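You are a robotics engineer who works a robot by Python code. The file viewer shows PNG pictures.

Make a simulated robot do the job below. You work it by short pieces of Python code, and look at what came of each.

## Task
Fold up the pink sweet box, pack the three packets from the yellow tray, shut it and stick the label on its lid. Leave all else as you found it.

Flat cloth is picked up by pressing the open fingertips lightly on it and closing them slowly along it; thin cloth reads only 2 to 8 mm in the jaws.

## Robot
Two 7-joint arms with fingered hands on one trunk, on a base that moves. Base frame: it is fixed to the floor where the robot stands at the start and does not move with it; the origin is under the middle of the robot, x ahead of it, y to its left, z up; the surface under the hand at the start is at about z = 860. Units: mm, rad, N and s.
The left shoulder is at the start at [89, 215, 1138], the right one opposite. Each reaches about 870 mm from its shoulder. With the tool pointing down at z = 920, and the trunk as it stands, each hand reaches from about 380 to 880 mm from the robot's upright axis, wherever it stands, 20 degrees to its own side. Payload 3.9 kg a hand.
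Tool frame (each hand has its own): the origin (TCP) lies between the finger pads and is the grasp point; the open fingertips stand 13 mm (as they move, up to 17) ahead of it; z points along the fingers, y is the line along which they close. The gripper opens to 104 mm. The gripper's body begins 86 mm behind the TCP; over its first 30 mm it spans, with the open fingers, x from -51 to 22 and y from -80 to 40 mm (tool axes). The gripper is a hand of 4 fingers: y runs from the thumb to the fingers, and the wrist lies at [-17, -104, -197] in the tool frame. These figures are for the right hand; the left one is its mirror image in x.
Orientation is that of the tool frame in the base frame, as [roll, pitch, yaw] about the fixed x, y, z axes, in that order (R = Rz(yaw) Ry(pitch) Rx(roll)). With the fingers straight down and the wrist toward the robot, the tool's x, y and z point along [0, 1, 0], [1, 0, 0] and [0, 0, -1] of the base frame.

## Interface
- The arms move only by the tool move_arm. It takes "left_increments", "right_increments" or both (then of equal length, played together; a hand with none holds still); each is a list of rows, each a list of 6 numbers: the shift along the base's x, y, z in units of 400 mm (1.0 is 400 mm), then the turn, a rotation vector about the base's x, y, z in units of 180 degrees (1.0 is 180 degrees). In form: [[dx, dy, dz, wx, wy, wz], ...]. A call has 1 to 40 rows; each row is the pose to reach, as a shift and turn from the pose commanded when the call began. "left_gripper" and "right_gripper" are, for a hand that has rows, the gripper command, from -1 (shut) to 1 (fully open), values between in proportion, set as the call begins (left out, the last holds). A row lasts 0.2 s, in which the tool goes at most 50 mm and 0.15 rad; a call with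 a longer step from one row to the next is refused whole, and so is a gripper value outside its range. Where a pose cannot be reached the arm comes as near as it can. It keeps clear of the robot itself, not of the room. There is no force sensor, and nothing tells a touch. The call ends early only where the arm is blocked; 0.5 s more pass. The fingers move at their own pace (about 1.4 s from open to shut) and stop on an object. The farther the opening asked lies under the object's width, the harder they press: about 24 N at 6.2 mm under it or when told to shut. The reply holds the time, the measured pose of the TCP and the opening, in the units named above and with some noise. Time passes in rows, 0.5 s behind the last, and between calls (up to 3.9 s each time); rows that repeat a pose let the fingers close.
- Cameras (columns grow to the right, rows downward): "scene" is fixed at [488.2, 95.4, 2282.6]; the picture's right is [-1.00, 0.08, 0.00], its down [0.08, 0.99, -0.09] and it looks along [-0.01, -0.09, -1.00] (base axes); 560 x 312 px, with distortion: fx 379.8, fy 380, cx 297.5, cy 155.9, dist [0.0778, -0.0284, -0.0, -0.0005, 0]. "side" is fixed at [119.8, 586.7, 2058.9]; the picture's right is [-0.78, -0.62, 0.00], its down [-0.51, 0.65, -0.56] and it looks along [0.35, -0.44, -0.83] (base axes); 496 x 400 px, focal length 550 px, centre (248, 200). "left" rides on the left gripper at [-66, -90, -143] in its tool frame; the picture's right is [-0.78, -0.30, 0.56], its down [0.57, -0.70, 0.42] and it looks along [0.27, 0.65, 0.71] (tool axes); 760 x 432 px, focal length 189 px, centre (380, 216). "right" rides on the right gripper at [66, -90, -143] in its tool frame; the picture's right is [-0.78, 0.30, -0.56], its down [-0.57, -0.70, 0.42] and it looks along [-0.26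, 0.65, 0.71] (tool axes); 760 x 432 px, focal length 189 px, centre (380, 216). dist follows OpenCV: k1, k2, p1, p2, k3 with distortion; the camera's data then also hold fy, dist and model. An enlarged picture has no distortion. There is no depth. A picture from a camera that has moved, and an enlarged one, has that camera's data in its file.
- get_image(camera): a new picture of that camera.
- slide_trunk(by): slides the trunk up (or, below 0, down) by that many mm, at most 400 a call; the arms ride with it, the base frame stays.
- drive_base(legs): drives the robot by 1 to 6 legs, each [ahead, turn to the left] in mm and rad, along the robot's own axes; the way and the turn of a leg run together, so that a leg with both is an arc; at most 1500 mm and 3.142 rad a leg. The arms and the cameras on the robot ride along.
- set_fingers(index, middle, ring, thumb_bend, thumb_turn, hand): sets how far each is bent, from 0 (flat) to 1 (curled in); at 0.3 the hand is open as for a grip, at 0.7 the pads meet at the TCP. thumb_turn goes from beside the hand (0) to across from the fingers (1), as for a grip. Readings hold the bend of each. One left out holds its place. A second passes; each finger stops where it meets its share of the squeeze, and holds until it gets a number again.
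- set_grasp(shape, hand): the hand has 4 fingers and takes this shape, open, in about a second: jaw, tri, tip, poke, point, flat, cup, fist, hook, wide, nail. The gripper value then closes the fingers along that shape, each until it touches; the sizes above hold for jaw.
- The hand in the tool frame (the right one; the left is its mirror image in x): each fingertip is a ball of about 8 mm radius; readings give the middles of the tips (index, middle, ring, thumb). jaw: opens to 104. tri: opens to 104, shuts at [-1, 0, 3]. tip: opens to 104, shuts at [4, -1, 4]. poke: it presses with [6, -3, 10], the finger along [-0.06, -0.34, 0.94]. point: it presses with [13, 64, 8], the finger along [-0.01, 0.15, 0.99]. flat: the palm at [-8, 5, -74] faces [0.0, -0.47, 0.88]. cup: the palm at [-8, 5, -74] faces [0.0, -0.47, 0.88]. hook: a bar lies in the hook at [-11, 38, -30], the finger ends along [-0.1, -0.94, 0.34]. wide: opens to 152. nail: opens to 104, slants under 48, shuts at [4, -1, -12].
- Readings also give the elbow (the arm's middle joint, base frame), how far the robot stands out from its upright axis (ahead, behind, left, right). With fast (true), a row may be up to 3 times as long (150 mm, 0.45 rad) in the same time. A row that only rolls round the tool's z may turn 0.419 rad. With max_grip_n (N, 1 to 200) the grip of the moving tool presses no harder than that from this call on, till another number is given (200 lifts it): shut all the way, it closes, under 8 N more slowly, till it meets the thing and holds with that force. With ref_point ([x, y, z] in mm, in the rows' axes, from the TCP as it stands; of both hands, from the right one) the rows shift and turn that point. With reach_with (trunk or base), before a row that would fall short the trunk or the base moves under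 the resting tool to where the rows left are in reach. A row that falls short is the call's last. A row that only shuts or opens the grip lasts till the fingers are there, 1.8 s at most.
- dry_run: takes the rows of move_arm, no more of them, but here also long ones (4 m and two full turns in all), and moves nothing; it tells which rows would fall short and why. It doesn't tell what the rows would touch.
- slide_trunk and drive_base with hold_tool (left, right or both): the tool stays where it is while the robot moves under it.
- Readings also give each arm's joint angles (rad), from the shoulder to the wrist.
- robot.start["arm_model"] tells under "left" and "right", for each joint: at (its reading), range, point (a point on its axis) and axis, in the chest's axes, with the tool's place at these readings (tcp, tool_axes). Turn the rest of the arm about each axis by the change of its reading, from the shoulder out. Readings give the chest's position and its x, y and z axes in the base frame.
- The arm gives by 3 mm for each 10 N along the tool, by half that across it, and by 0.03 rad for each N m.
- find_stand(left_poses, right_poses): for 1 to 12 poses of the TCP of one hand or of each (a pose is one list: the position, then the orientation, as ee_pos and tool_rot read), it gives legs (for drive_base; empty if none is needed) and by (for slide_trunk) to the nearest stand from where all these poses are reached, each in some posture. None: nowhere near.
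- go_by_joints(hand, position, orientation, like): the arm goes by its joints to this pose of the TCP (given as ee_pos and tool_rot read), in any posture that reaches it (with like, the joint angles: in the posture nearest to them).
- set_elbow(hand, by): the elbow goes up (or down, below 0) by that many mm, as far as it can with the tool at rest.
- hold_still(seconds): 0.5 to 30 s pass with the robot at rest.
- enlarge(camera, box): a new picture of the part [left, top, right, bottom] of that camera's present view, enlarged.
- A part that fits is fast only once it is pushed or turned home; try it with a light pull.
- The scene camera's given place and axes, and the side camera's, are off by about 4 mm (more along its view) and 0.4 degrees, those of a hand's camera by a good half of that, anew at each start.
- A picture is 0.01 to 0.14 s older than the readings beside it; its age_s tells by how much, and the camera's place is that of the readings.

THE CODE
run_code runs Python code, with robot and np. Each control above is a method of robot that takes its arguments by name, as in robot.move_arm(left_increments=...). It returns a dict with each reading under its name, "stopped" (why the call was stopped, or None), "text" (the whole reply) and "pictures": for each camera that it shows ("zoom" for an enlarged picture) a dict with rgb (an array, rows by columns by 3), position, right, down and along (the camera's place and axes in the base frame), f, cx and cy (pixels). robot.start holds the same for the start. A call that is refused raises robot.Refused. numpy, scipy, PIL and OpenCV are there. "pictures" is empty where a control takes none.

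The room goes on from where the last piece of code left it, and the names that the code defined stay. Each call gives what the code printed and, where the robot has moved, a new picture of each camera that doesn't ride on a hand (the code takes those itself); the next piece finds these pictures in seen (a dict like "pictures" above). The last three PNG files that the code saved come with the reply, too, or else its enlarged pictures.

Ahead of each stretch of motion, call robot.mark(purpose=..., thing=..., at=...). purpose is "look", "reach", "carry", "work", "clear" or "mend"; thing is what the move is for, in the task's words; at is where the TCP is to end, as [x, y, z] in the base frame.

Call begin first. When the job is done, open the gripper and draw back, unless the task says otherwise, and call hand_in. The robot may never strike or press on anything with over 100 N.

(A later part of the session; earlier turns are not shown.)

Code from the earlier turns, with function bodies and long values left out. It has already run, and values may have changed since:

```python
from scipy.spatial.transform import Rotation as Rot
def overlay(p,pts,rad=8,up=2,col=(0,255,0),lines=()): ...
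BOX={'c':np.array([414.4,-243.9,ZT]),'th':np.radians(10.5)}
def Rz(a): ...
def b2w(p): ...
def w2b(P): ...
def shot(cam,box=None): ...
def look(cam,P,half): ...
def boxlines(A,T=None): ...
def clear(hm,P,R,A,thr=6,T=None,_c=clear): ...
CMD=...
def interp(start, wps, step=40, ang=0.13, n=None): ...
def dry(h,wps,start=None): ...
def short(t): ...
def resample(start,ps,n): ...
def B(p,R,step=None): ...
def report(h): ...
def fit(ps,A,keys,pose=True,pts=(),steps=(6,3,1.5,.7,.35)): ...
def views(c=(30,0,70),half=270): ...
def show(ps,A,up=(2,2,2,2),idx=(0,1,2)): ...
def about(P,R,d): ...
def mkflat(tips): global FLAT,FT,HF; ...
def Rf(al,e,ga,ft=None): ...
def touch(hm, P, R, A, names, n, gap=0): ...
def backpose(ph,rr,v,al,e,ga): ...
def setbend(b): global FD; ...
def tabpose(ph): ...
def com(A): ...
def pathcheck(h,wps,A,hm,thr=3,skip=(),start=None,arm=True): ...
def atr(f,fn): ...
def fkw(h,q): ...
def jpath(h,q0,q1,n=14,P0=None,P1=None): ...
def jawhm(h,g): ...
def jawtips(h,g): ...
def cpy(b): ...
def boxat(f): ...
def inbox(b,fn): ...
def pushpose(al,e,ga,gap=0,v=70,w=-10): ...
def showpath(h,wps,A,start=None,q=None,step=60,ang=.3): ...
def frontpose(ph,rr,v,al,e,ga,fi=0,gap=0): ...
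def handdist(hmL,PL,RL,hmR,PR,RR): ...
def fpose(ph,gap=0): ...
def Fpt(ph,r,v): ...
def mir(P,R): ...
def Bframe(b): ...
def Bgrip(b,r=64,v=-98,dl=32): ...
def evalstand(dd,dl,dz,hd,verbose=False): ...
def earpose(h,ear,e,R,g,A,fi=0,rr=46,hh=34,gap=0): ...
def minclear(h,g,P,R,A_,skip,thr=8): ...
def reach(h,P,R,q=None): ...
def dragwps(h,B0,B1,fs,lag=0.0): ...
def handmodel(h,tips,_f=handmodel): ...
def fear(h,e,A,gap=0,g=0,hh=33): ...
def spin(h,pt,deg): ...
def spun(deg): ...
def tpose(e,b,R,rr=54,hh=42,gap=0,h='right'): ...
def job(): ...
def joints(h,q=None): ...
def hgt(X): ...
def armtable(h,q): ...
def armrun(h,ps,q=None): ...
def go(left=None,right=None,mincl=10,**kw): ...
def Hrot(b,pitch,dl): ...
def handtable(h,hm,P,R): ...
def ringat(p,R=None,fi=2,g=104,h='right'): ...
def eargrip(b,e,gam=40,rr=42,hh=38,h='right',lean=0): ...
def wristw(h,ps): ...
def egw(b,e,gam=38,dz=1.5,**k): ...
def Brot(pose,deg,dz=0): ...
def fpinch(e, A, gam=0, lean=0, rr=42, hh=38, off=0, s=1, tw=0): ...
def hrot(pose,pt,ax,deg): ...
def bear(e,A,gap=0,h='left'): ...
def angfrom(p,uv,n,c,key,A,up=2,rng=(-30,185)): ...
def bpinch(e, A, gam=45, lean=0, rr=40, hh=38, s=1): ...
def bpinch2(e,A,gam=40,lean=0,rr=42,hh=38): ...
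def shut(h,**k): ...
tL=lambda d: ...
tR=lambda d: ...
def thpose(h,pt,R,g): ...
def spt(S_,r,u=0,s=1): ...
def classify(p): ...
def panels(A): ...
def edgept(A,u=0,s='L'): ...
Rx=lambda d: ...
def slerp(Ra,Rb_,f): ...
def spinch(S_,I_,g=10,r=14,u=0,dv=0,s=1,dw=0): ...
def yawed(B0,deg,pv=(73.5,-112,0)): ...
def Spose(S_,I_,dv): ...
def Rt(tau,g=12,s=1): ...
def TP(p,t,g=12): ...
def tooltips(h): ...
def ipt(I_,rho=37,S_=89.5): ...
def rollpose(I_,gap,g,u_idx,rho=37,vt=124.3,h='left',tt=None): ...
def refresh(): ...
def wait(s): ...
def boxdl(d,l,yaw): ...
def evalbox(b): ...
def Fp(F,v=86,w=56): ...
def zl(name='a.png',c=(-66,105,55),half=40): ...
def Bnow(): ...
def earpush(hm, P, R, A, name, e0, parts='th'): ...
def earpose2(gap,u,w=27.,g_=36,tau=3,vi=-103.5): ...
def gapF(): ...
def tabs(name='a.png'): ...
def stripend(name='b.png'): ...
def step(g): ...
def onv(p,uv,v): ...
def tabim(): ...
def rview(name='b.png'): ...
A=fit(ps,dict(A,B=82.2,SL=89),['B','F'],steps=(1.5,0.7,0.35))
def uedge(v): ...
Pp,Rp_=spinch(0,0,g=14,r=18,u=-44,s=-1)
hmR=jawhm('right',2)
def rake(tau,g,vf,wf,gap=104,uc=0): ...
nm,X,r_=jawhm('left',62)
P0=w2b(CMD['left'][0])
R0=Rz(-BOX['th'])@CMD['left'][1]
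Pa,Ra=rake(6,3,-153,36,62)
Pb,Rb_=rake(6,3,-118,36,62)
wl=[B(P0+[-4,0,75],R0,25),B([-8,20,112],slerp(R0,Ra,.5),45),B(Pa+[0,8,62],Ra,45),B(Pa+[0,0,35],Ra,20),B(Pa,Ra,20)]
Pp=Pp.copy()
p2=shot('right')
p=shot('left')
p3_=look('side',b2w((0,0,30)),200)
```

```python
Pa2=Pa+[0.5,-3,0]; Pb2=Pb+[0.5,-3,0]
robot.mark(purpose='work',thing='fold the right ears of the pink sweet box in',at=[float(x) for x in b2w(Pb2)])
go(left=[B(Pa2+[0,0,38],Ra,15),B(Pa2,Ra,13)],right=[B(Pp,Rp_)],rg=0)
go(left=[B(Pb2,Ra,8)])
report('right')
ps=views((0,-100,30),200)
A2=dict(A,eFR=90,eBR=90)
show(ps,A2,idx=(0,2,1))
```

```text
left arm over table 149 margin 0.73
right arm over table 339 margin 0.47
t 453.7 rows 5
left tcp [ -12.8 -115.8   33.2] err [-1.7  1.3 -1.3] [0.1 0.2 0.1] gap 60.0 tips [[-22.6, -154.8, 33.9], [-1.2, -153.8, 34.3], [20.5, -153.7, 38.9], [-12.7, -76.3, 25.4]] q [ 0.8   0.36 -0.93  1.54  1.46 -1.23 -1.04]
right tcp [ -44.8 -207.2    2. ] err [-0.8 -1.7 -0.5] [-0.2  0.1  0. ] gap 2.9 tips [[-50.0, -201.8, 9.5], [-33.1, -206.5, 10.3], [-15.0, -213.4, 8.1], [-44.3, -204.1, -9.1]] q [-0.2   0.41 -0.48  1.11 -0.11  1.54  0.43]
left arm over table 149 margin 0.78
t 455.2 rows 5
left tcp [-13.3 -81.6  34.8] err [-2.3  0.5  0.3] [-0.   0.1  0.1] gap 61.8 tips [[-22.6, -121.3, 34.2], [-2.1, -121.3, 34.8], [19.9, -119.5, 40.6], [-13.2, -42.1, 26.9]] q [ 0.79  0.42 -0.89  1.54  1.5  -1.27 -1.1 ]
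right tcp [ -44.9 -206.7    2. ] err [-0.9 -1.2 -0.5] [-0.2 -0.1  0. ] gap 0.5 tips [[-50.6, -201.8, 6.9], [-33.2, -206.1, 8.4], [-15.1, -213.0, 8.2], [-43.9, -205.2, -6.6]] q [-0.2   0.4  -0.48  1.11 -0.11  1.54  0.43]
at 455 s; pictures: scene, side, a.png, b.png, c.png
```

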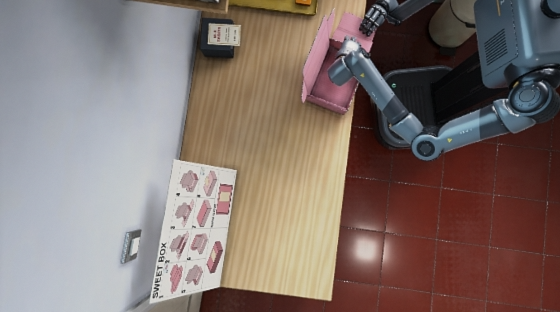

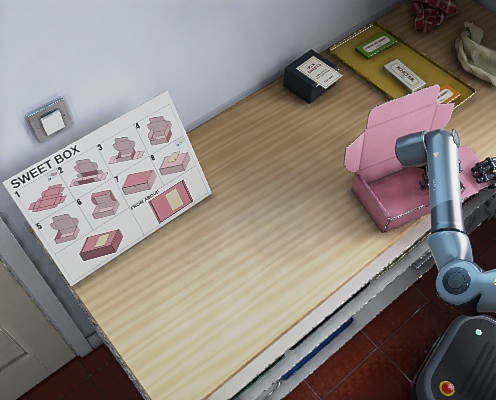

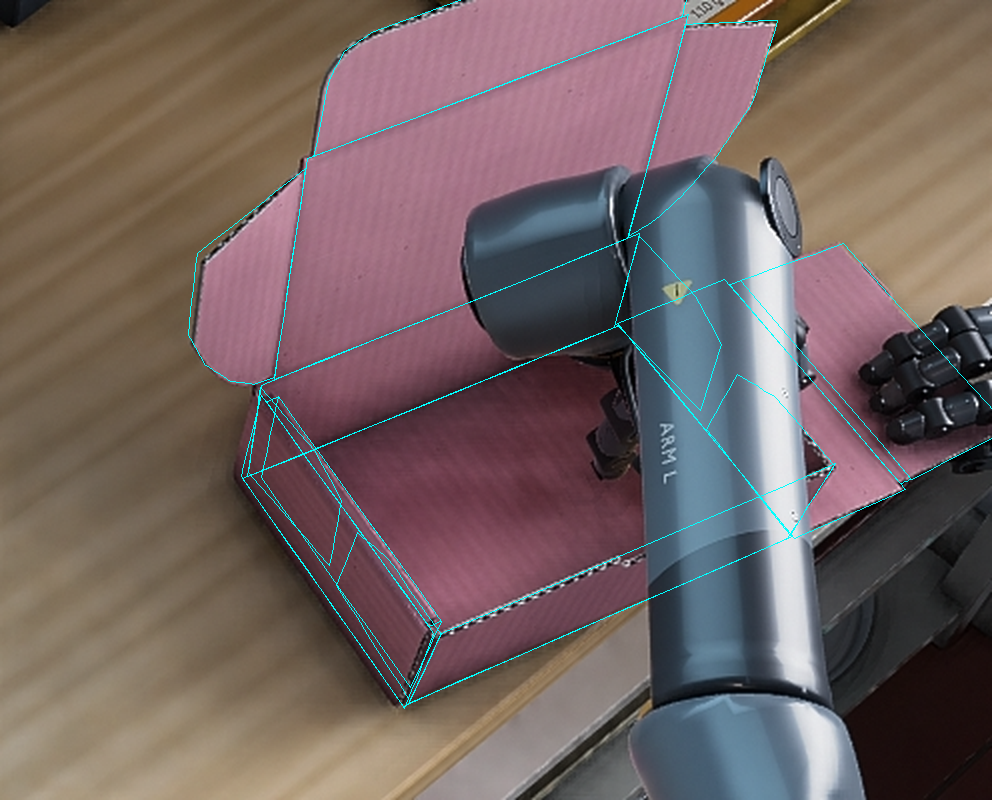

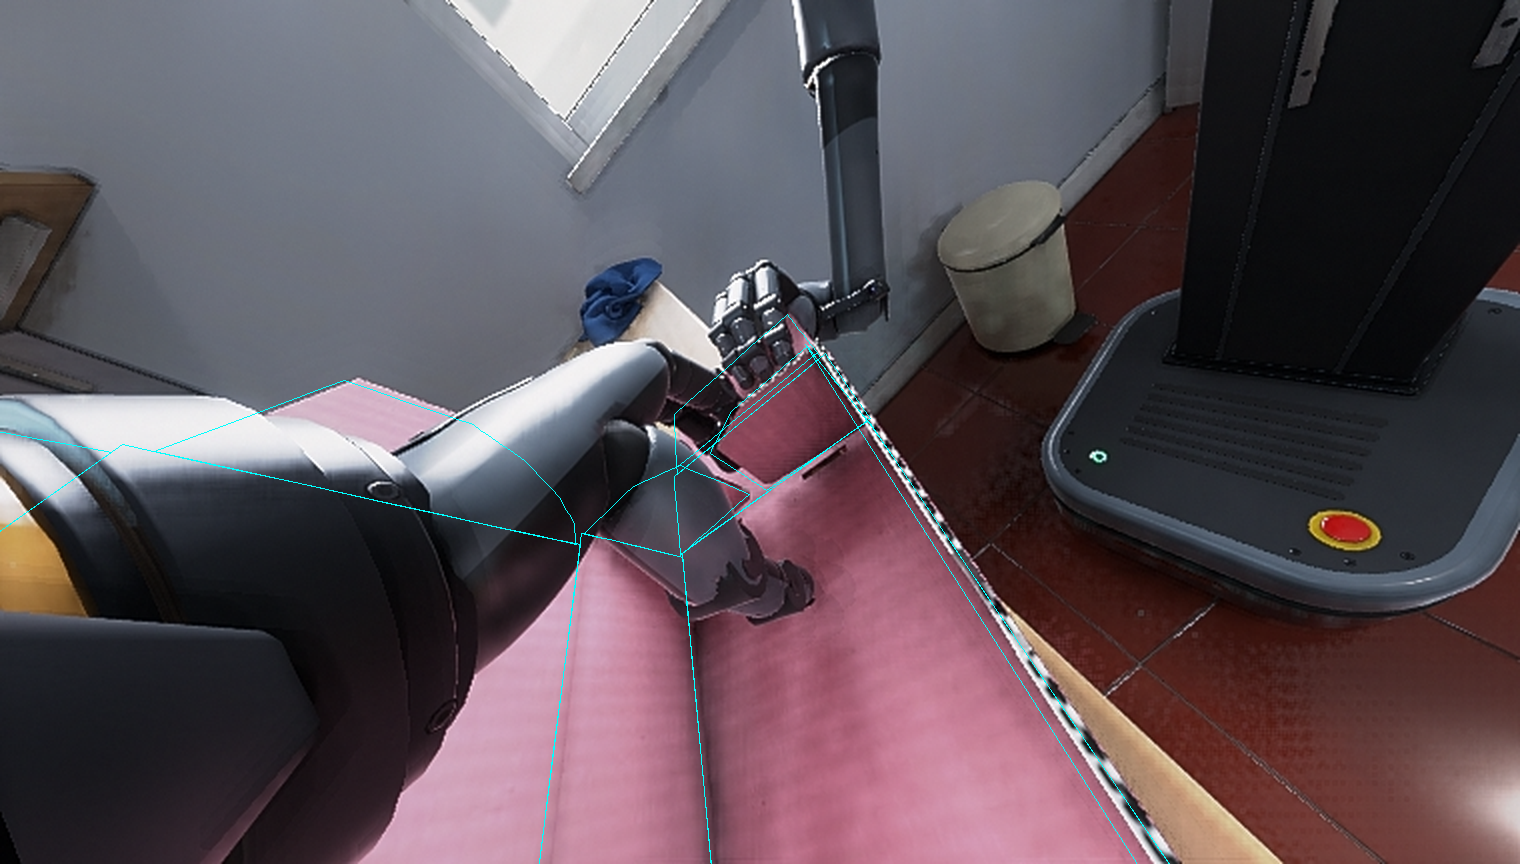

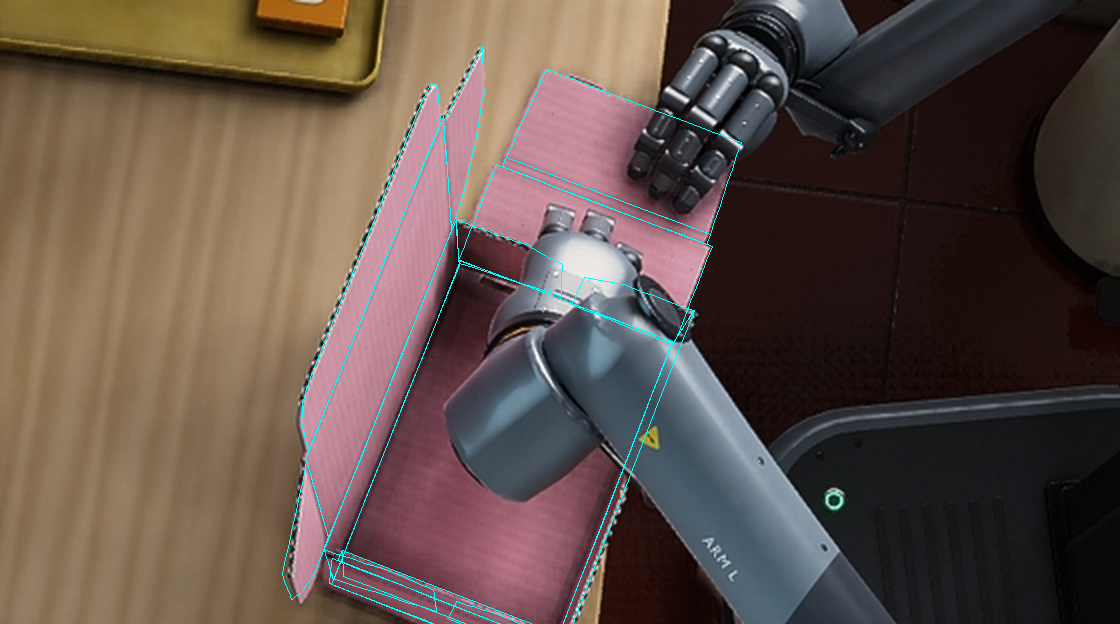

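```python
A.update(eFR=90,eBR=90)
def sw(S_,dv=None,g=14,dw=None): 
    dv=-7*S_/90 if dv is None else dv
    return spinch(S_,0,g=g,r=18,u=-44,dv=dv,s=-1,dw=1.5*(1-S_/90) if dw is None else dw)
wr=[B(*sw(s_),12) for s_ in range(10,91,10)]
q=showpath('right',wr,A)
print(short(dry('right',wr)))
print([handtable('right',jawhm('right',2),*w[:2]) for w in wr])
o,q=armrun('right',interp(CMD['right'],wr,40,.2)); print(o)
for S_ in (40,45,50,55): print(S_,handdist(jawhm('left',62),Pb2,Ra,jawhm('right',2),*sw(S_)))
```

```text
[ -44. -204.   10.] 0 0.6 [-0.26  0.47 -0.47  1.26 -0.13  1.41  0.43] 130.0
[ -44. -203.   18.] 0 0.72 [-0.31  0.53 -0.47  1.39 -0.15  1.28  0.44] 125.0
[ -44. -201.   26.] 0 0.8 [-0.35  0.59 -0.46  1.5  -0.17  1.16  0.45] 120.0
[ -44. -198.   33.] 0 0.76 [-0.39  0.64 -0.45  1.61 -0.19  1.04  0.46] 117.0
[ -44. -195.   40.] 0 0.74 [-0.41  0.7  -0.44  1.7  -0.22  0.92  0.49] 115.0
[ -44. -191.   47.] 0 0.72 [-0.43  0.75 -0.44  1.8  -0.24  0.8   0.52] 115.0
[ -44. -186.   54.] 0 0.63 [-0.44  0.81 -0.44  1.88 -0.27  0.68  0.55] 116.0
[ -44. -181.   60.] 0 0.56 [-0.44  0.88 -0.44  1.96 -0.3   0.55  0.6 ] 119.0
[ -44. -175.   65.] 0 0.49 [-0.42  0.95 -0.46  2.03 -0.34  0.43  0.66] 123.0
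[ -44. -169.   71.] 0 0.43 [-0.38  1.03 -0.49  2.09 -0.38  0.31  0.74] 128.0
[ -44. -162.   75.] 0 0.38 [-0.3   1.13 -0.55  2.14 -0.42  0.19  0.85] 134.0
[ -44. -156.   80.] 0 0.33 [-0.18  1.24 -0.65  2.18 -0.46  0.08  0.98] 141.0
[ -44. -148.   83.] 0 0.29 [ 0.03  1.37 -0.84  2.22 -0.49 -0.04  1.11] 150.0
[ -44. -141.   86.] 0 0.25 [ 0.39  1.48 -1.17  2.27 -0.45 -0.15  1.21] 161.0
[ -44. -133.   88.] 0 0.2 [ 0.79  1.5  -1.55  2.31 -0.3  -0.26  1.17] 172.0
[ -44. -124.   90.] 0 0.16 [ 1.05  1.46 -1.77  2.36 -0.06 -0.37  1.03] 176.0
[ -44. -116.   91.] 0 0.13 [ 1.18  1.4  -1.83  2.38  0.17 -0.48  0.88] 171.0
[ -44. -108.   92.] 0 0.12 [ 1.24  1.33 -1.81  2.39  0.39 -0.6   0.75] 168.0
every row is in reach
[21, 34, 47, 58, 68, 76, 72, 77, 78]
[(361, np.float64(0.6), 0), (384, np.float64(0.72), 0), (407, np.float64(0.8), 0), (430, np.float64(0.76), 0), (454, np.float64(0.73), 0), (477, np.float64(0.71), 0), (499, np.float64(0.65), 0), (522, np.float64(0.57), 0), (543, np.float64(0.5), 0), (564, np.float64(0.44), 0), (583, np.float64(0.39), 0), (603, np.float64(0.34), 0), (622, np.float64(0.29), 0), (642, np.float64(0.25), 0), (661, np.float64(0.2), 0), (678, np.float64(0.16), 0), (689, np.float64(0.13), 0), (698, np.float64(0.13), 0)]
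40 (34, 'index2', 'middle3')
45 (28, 'index1', 'middle3')
50 (21, 'index1', 'middle3')
55 (14, 'index1', 'middle3')
at 455 s; pictures: scene, side
```

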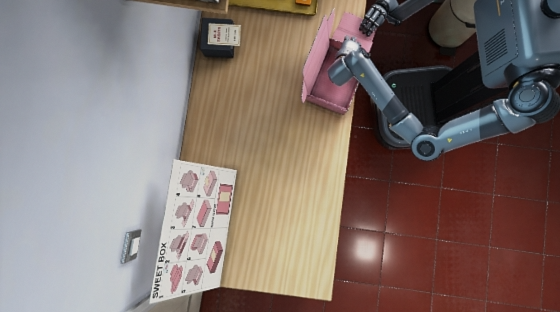

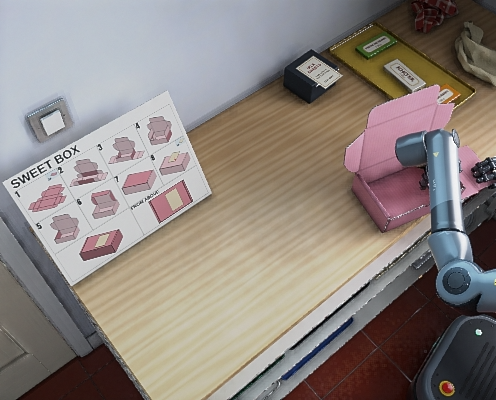

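```python
robot.mark(purpose='work',thing='fold the right side wall of the pink sweet box up',at=[float(x) for x in wr[-1][0]])
go(right=wr[:5])
ps=views((0,-100,30),200)
A2=dict(A,SR=50)
show(ps,A2,idx=(0,3,1))
```

```text
right arm over table 361 margin 0.44
t 457.6 rows 10
right tcp [ -43.7 -170.6   71.3] err [ 0.3 -1.3  0.3] [-0.2  0.1 -0.4] gap 0.0 tips [[-49.3, -163.7, 70.6], [-32.6, -167.2, 74.0], [-14.9, -172.1, 79.5], [-42.7, -176.3, 64.6]] q [-0.4   0.99 -0.45  2.06 -0.52  0.34  0.86]
at 458 s; pictures: scene, side, a.png, b.png, c.png
```

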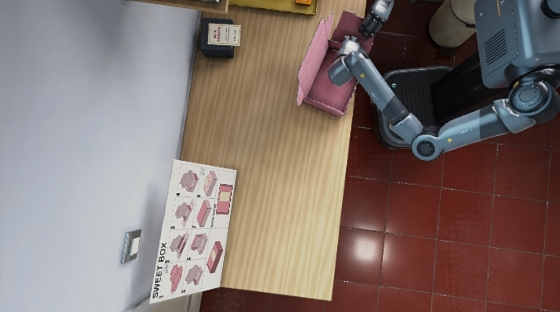

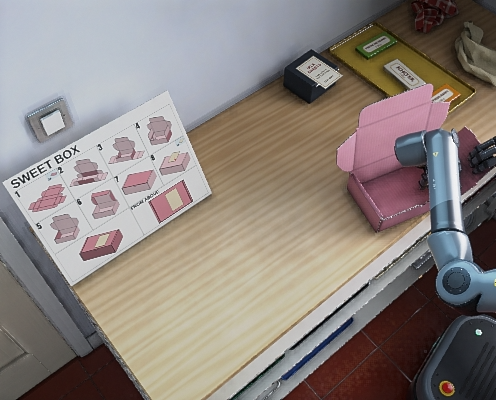

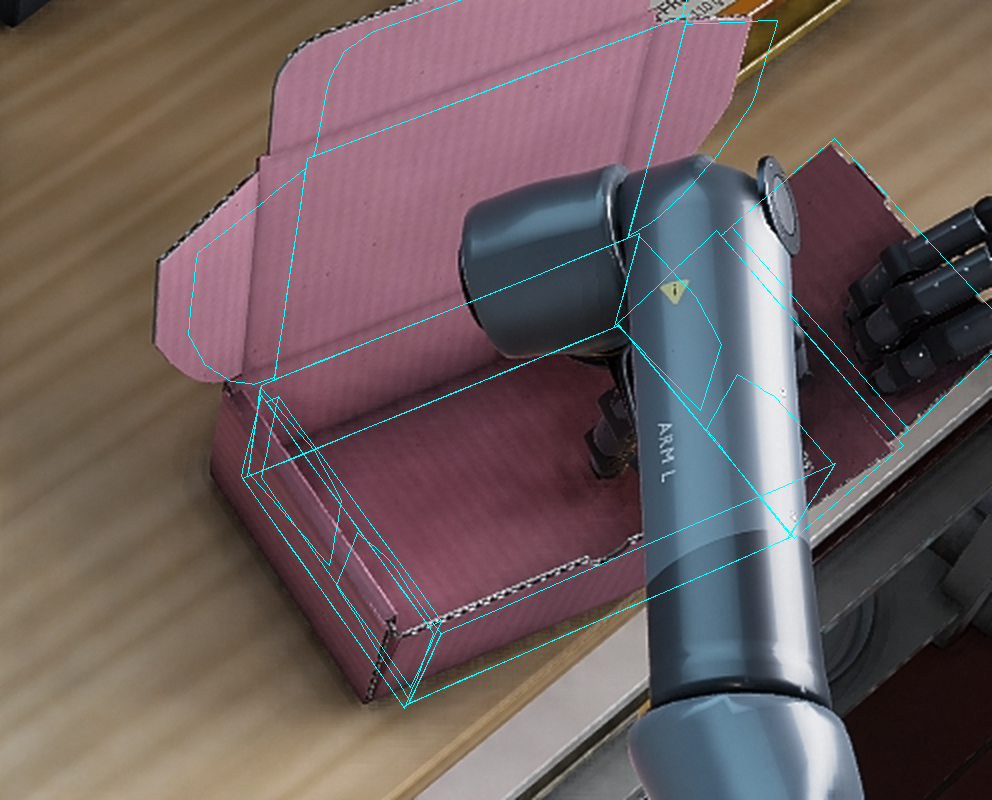

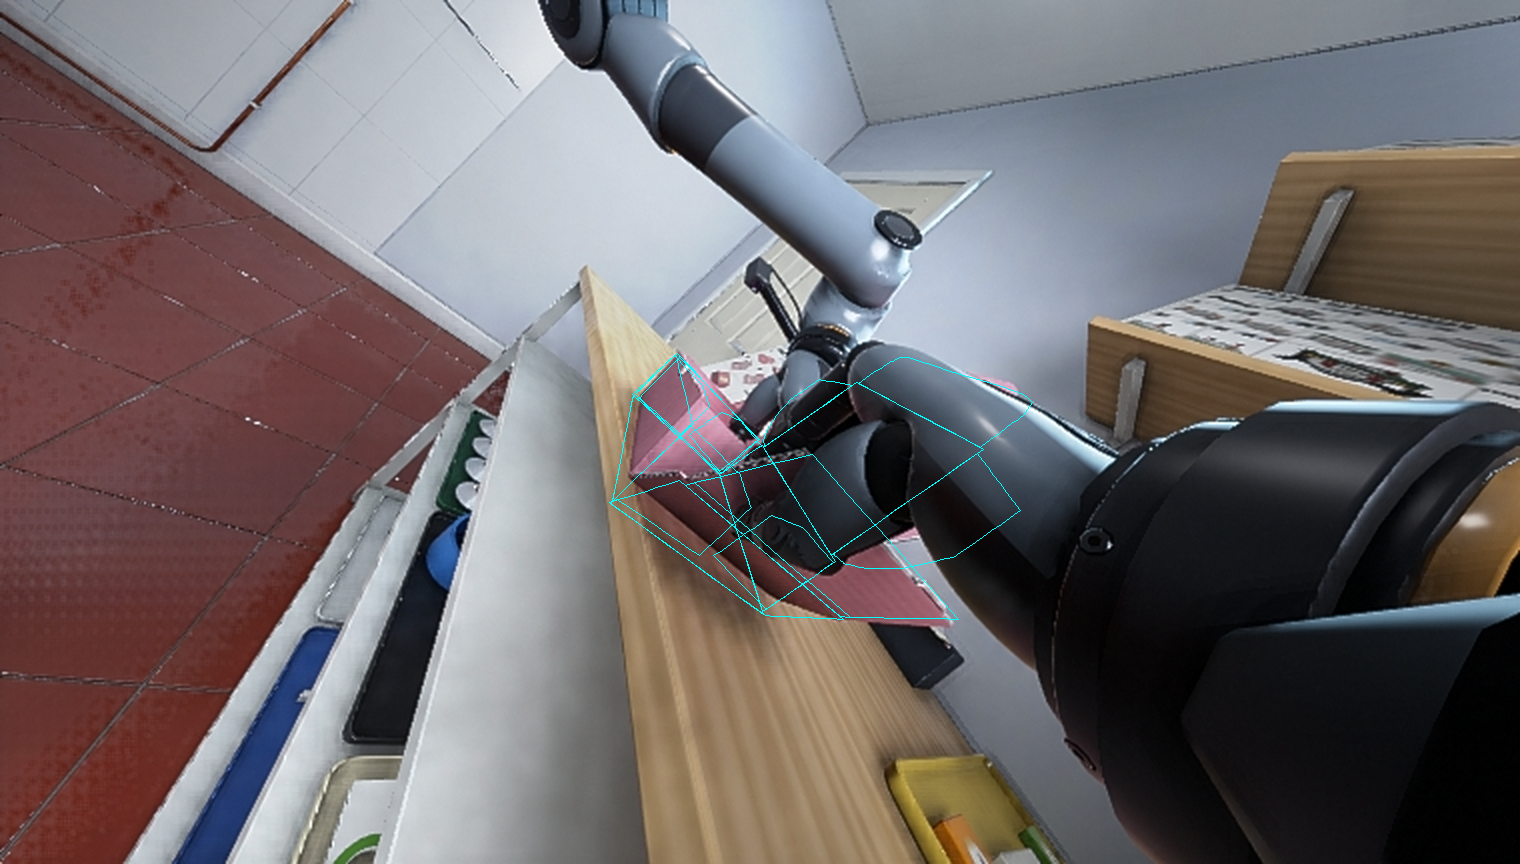

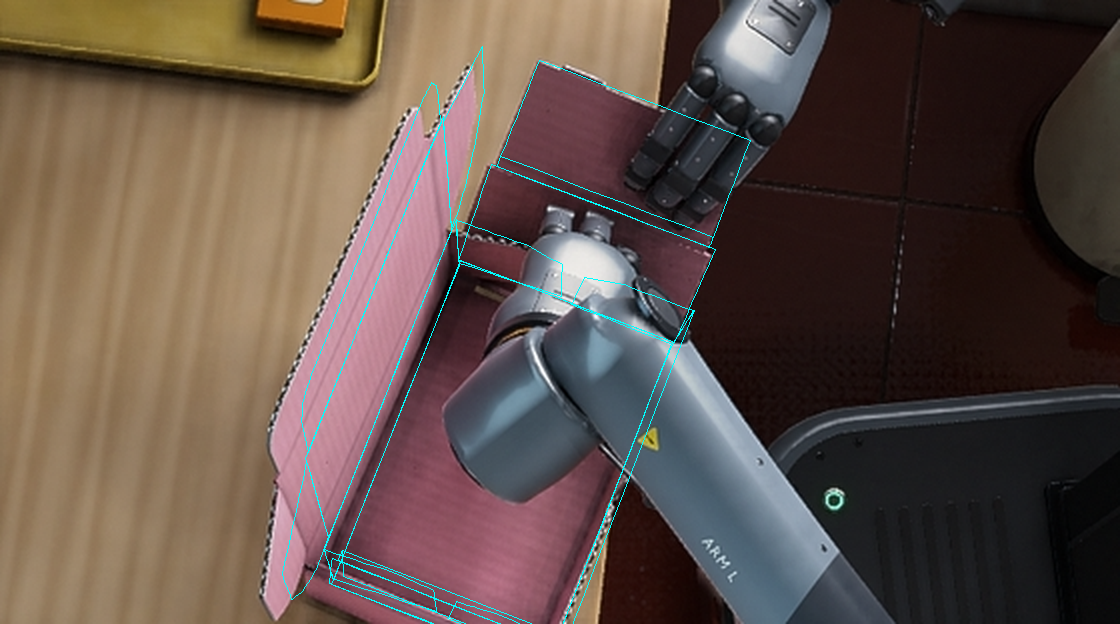

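```python
BOX0=cpy(BOX)
BOX['c']=b2w((2,13,0))
A2=dict(A,SR=38,IR=15,rollL=3,eFR=82,eBR=82)
A2=fit(ps,A2,['SR','IR','rollL','B'],steps=(3,1.5,0.7))
A2=fit(ps,A2,['SR','IR','rollL','B','F','eFR','eBR'],steps=(1.5,0.7,0.35))
print(inbox(BOX0,lambda:w2b(BOX_c)) if False else (BOX['c']-BOX0['c'])@Rz(BOX0['th']),np.degrees(BOX['th']-BOX0['th']))
report('left');report('right')
pz=look('right',b2w((-73,-150,30)),50)
show(ps,A2,idx=(0,2,1)); overlay(pz,[],up=2,lines=boxlines(A2)).save('c.png')
```

```text
{'B': 82.9, 'lid': 0.0, 'wL': 6, 'wR': 0, 'tuck': 0, 'SL': 89, 'SR': 30.5, 'F': 88, 'eFL': 92, 'eFR': 82, 'eBR': 82, 'eBL': 92, 'IL': 180, 'roll': 0, 'pitch': 0.0, 'IR': 18.0, 'rollL': 3.0} shift [ 2.8 -0.8  0. ] dth -1.64 edge u -81.5
{'B': 82.9, 'lid': 0.0, 'wL': 6, 'wR': 0, 'tuck': 0, 'SL': 89, 'SR': 30.5, 'F': 87.2, 'eFL': 92, 'eFR': 83.5, 'eBR': 95.5, 'eBL': 92, 'IL': 180, 'roll': 0, 'pitch': 0.0, 'IR': 18.0, 'rollL': 3.0} shift [-0.  0.  0.] dth 0.0 edge u -81.5
[ 4.83 12.22  0.  ] -1.640000000000003
left tcp [-14.4 -92.7  35.5] err [-1.2  2.   1. ] [-0.1  0.2  0.2] gap 59.5 tips [[-22.3, -128.8, 35.6], [-2.0, -132.0, 35.4], [20.0, -129.6, 41.3], [-15.5, -53.2, 27.6]] q [ 0.79  0.42 -0.89  1.54  1.5  -1.27 -1.1 ]
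right tcp [ -43.3 -184.2   71.3] err [ 0.3 -1.4  0.3] [-0.2  0.1 -0.4] gap 0.0 tips [[-49.1, -177.4, 70.7], [-32.3, -180.5, 74.0], [-14.5, -184.9, 79.5], [-42.2, -189.8, 64.6]] q [-0.4   0.99 -0.45  2.06 -0.52  0.34  0.86]
at 458 s; pictures: a.png, b.png, c.png
```

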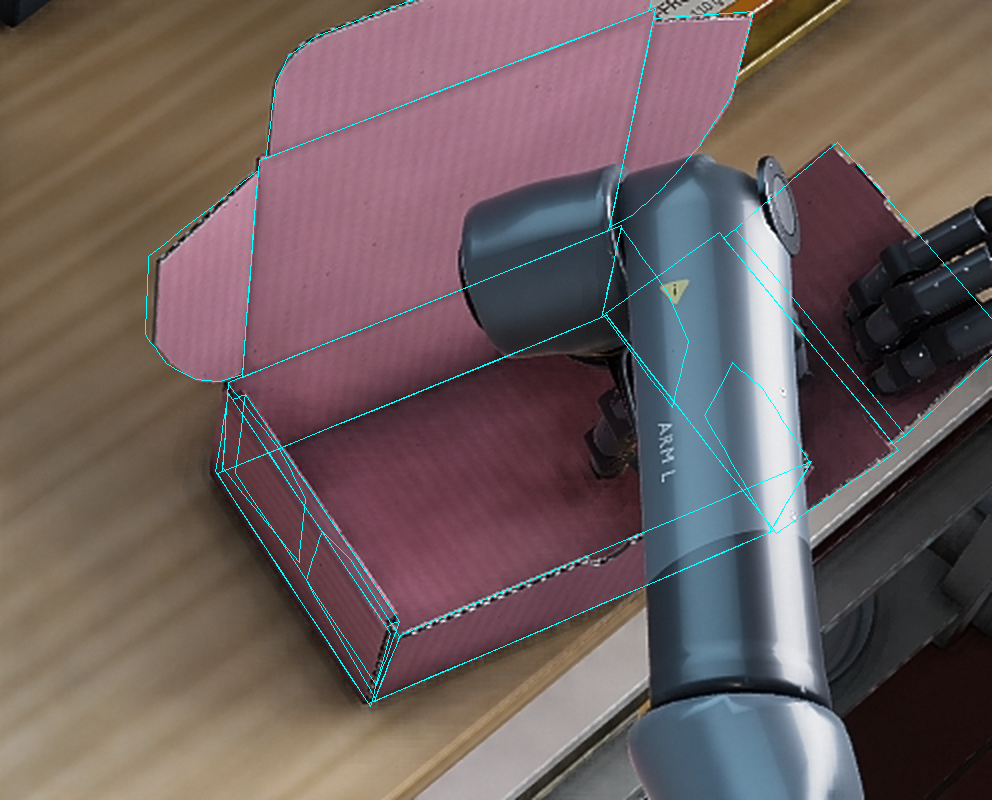

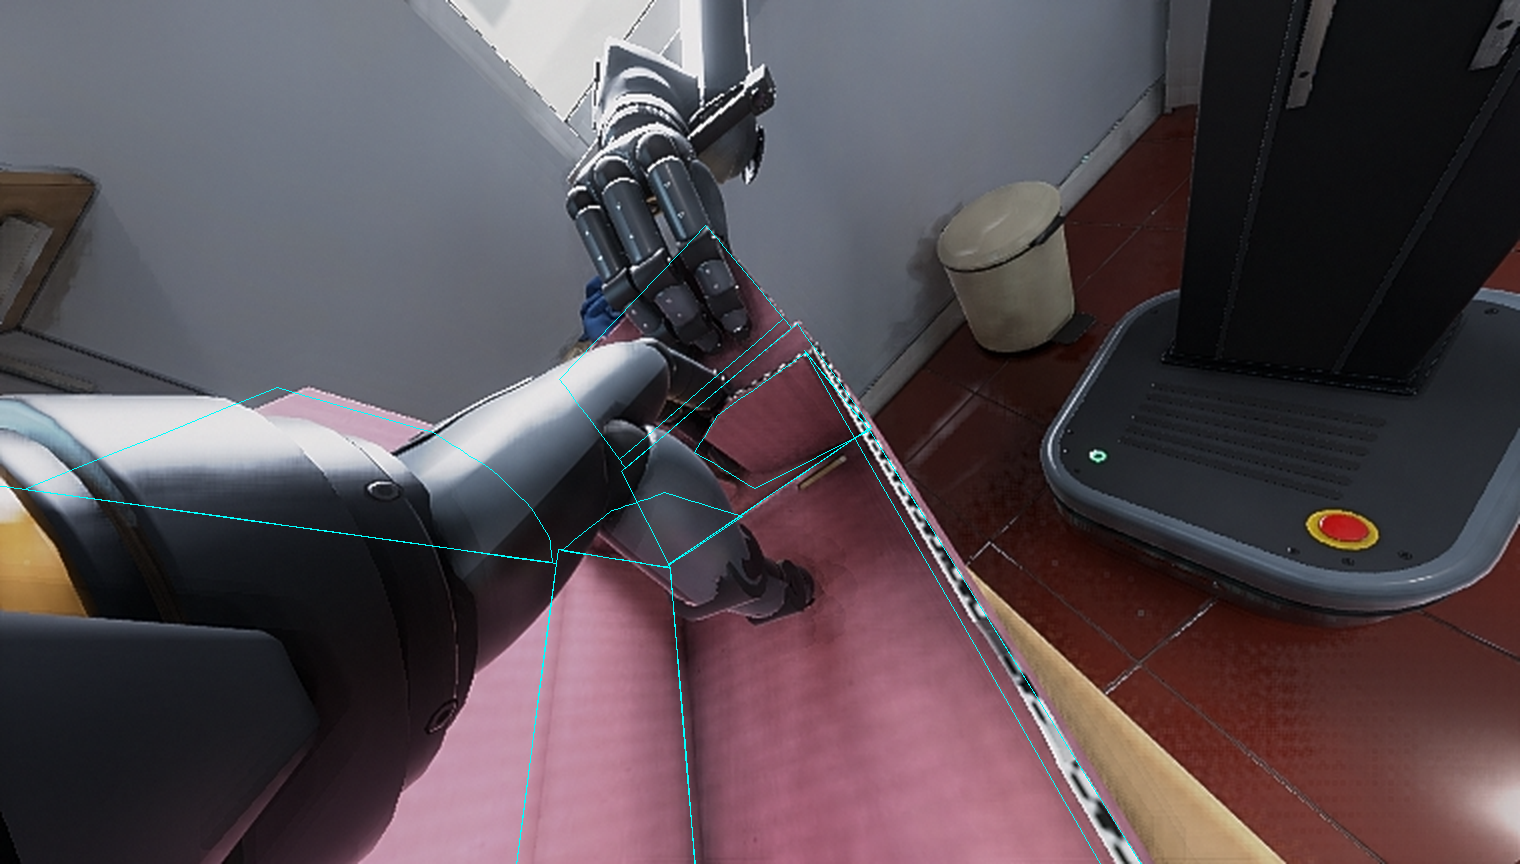

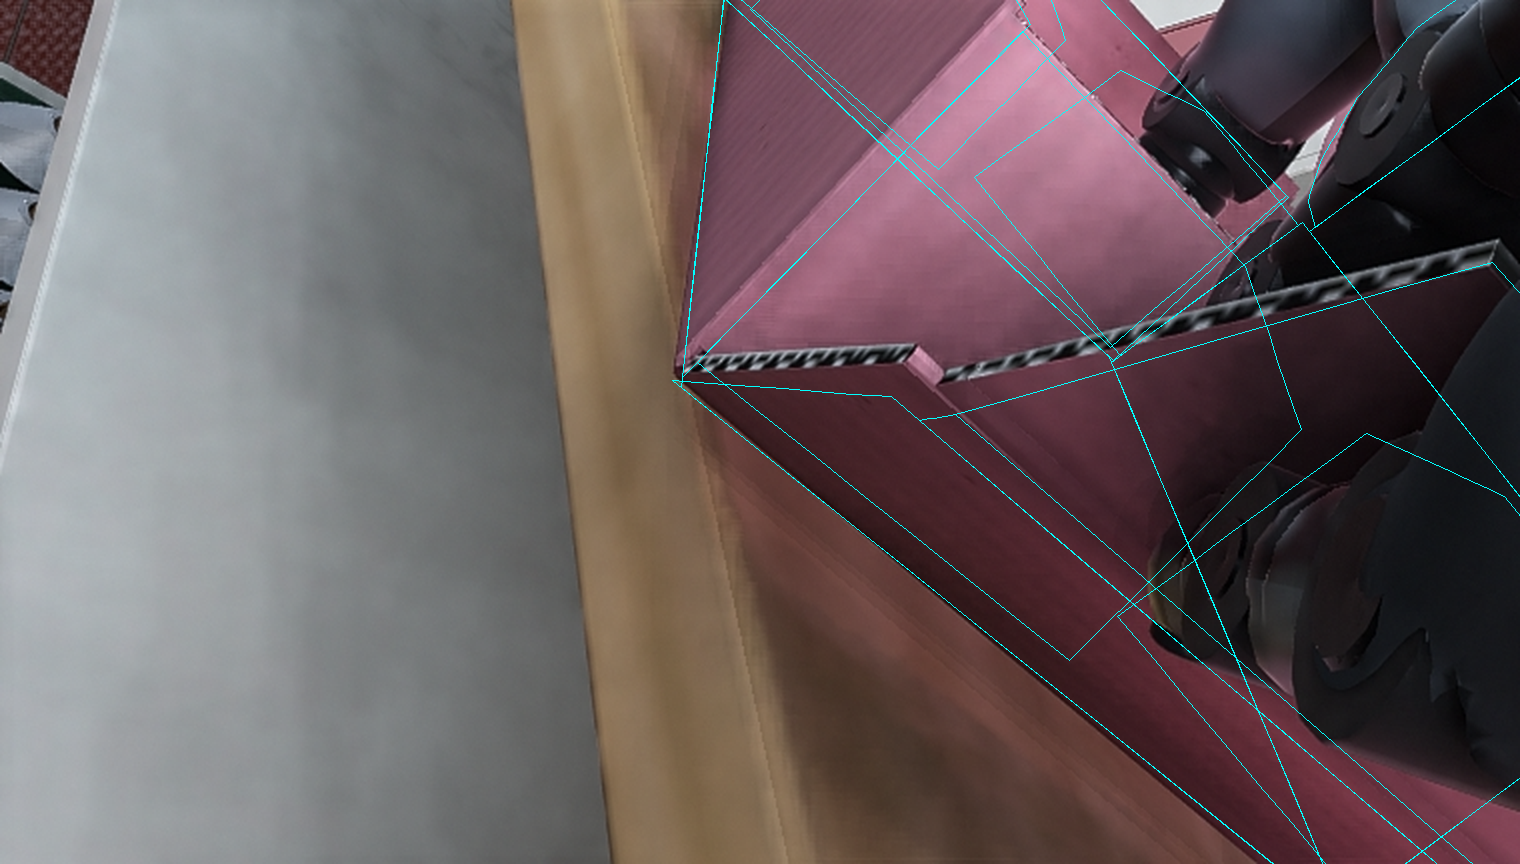

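```python
def curb(h): return w2b(CMD[h][0]),Rz(-BOX['th'])@CMD[h][1]
PR0,RR0=curb('right'); ang0=50
def sw2(S_,I_,dv=0,dw=0):
    P,_=spinch(S_,I_,g=14,r=18,u=PR0[0],dv=dv,s=-1,dw=dw)
    return P,Rot.from_rotvec(np.array([-1.,0,0])*np.radians(S_+I_-ang0)).as_matrix()@RR0
print(PR0,sw2(36,14)[0],np.round(sw2(57,8)[1]-spinch(57,8,g=14,s=-1)[1],2))
A.update(F=86)
hmL=jawhm('left',62); tt=jawtips('left',62)
for tau in (16,19,22):
    R=Rt(tau,3,1); d=R@(tt[3]-(tt[0]+tt[2])/2); wf=10.3-d[2]
    P,R=rake(tau,3,-120,wf,62)
    print(tau,round(wf),P.round(1),(P+R@tt[3]).round(1),[(S_,handdist(hmL,P,R,hmR,*sw2(S_,I_))[0],min([v for k,v in clear(hmL,P,R,dict(A,SR=S_,IR=I_),30).items() if 'SR' in k or 'IR' in k])) for S_,I_ in((36,14),(50,8),(55,6),(60,4))],clear(hmL,P,R,A,3))
```

```text
[ -43.61 -182.83   70.99] [ -43.61 -185.22   57.4 ] [[-0.   -0.02 -0.02]
 [-0.03 -0.    0.01]
 [ 0.01  0.   -0.  ]]
16 32 [-11.6 -81.9  23.6] [-11.4 -44.6  10.3] [(36, 41, 11.0), (50, 30, 5.3), (55, 25, 3.1), (60, 19, 0.7)] {'th3-base': 0.2, 'index1-eFR': -3.8, 'index2-eFR': -5.7, 'index3-eFR': 0.4, 'middle2-eFR': -1.0, 'middle3-eFR': 0.9, 'middle3-eBR': 2.4, 'ring1-eBR': 1.1, 'ring2-eBR': -4.1, 'ring3-eBR': -1.2, 'th3-table': 2.0}
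19 36 [-11.6 -82.4  25.5] [-11.4 -45.8  10.3] [(36, 41, 14.1), (50, 31, 7.8), (55, 26, 5.2), (60, 21, 2.6)] {'th3-base': 0.2, 'index1-eFR': -0.8, 'index2-eFR': -6.0, 'index3-eFR': 0.0, 'middle2-eFR': -0.9, 'middle3-eFR': 1.1, 'middle3-eBR': 2.8, 'ring2-eBR': -4.6, 'ring3-eBR': -1.3, 'th3-table': 2.0}
22 40 [-11.6 -83.   27.4] [-11.4 -47.3  10.3] [(36, 42, 17.2), (50, 31, 10.2), (55, 27, 7.3), (60, 22, 4.4)] {'th3-base': 0.2, 'index1-eFR': 2.5, 'index2-eFR': -5.9, 'index3-eFR': -0.8, 'middle2-eFR': -0.9, 'middle3-eFR': 1.3, 'ring2-eBR': -4.7, 'ring3-eBR': -1.4, 'th3-table': 2.0}
at 458 s; pictures: none, as the robot has not moved
```

```python
def stages(*st):
    # each stage: (left wps or None, right wps or None); returns equal-length row lists
    cl,cr=CMD['left'],CMD['right']; L=[];Rr=[]
    for wl_,wr_ in st:
        pl=interp(cl,wl_,40,0.125) if wl_ else [cl]; pr=interp(cr,wr_,40,0.125) if wr_ else [cr]
        n=max(len(pl),len(pr))
        pl=resample(cl,pl,n) if len(pl)!=n else pl; pr=resample(cr,pr,n) if len(pr)!=n else pr
        L+=[(p[0],p[1],50) for p in pl]; Rr+=[(p[0],p[1],50) for p in pr]; cl,cr=pl[-1],pr[-1]
    return L,Rr
R20=Rt(20,3,1); d=R20@(tt[3]-(tt[0]+tt[2])/2)
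P20,_=rake(20,3,-123,10.3-d[2],62); P20=P20+[1.5,-1.5,0]
L_,R_=stages(([B(P20+[0,0,4],R20,6)],[B(*sw2(37,13),4)]),([B(P20+[0,0,-7],R20,5)],None),(None,[B(*sw2(44,10),6),B(*sw2(51,8),6),B(*sw2(58,6),6)]))
print(len(L_))
go(left=L_,right=R_,ang=0.14)
ps=views((0,-100,30),200)
A2=fit(ps,dict(A,SR=56,IR=8,rollL=0),['SR','IR','B'],steps=(3,1.5,0.7))
pz=look('right',b2w((-73,-150,30)),50)
show(ps,A2,idx=(0,2,1)); overlay(pz,[],up=2,lines=boxlines(A2)).save('c.png')
```

```text
13
left arm over table 102 margin 0.71
right arm over table 550 margin 0.33
t 460.9 rows 13
left tcp [-11.8 -89.2  27.4] err [-1.8 -2.1  8.3] [ 0.1  0.  -0.1] gap 62.7 tips [[-21.1, -125.9, 36.1], [-0.7, -127.8, 36.9], [21.3, -124.7, 42.2], [-10.9, -54.3, 11.5]] q [ 0.74  0.36 -0.77  1.35  1.72 -1.32 -1.37]
right tcp [ -44.5 -162.7   77.6] err [-0.9 -1.3 -1.1] [-0.1  0.  -0.2] gap 0.0 tips [[-50.3, -156.2, 75.4], [-34.0, -158.5, 81.0], [-15.7, -161.2, 85.7], [-43.4, -169.7, 72.5]] q [-0.    1.33 -0.8   2.19 -0.53 -0.    1.14]
{'B': 82.9, 'lid': 0.0, 'wL': 6, 'wR': 0, 'tuck': 0, 'SL': 89, 'SR': 54.5, 'F': 86, 'eFL': 92, 'eFR': 90, 'eBR': 90, 'eBL': 92, 'IL': 180, 'roll': 0, 'pitch': 0.0, 'IR': 5.7, 'rollL': 0} shift [0.9 3.6 0. ] dth -0.75 edge u -83.4
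at 461 s; pictures: scene, side, a.png, b.png, c.png
```

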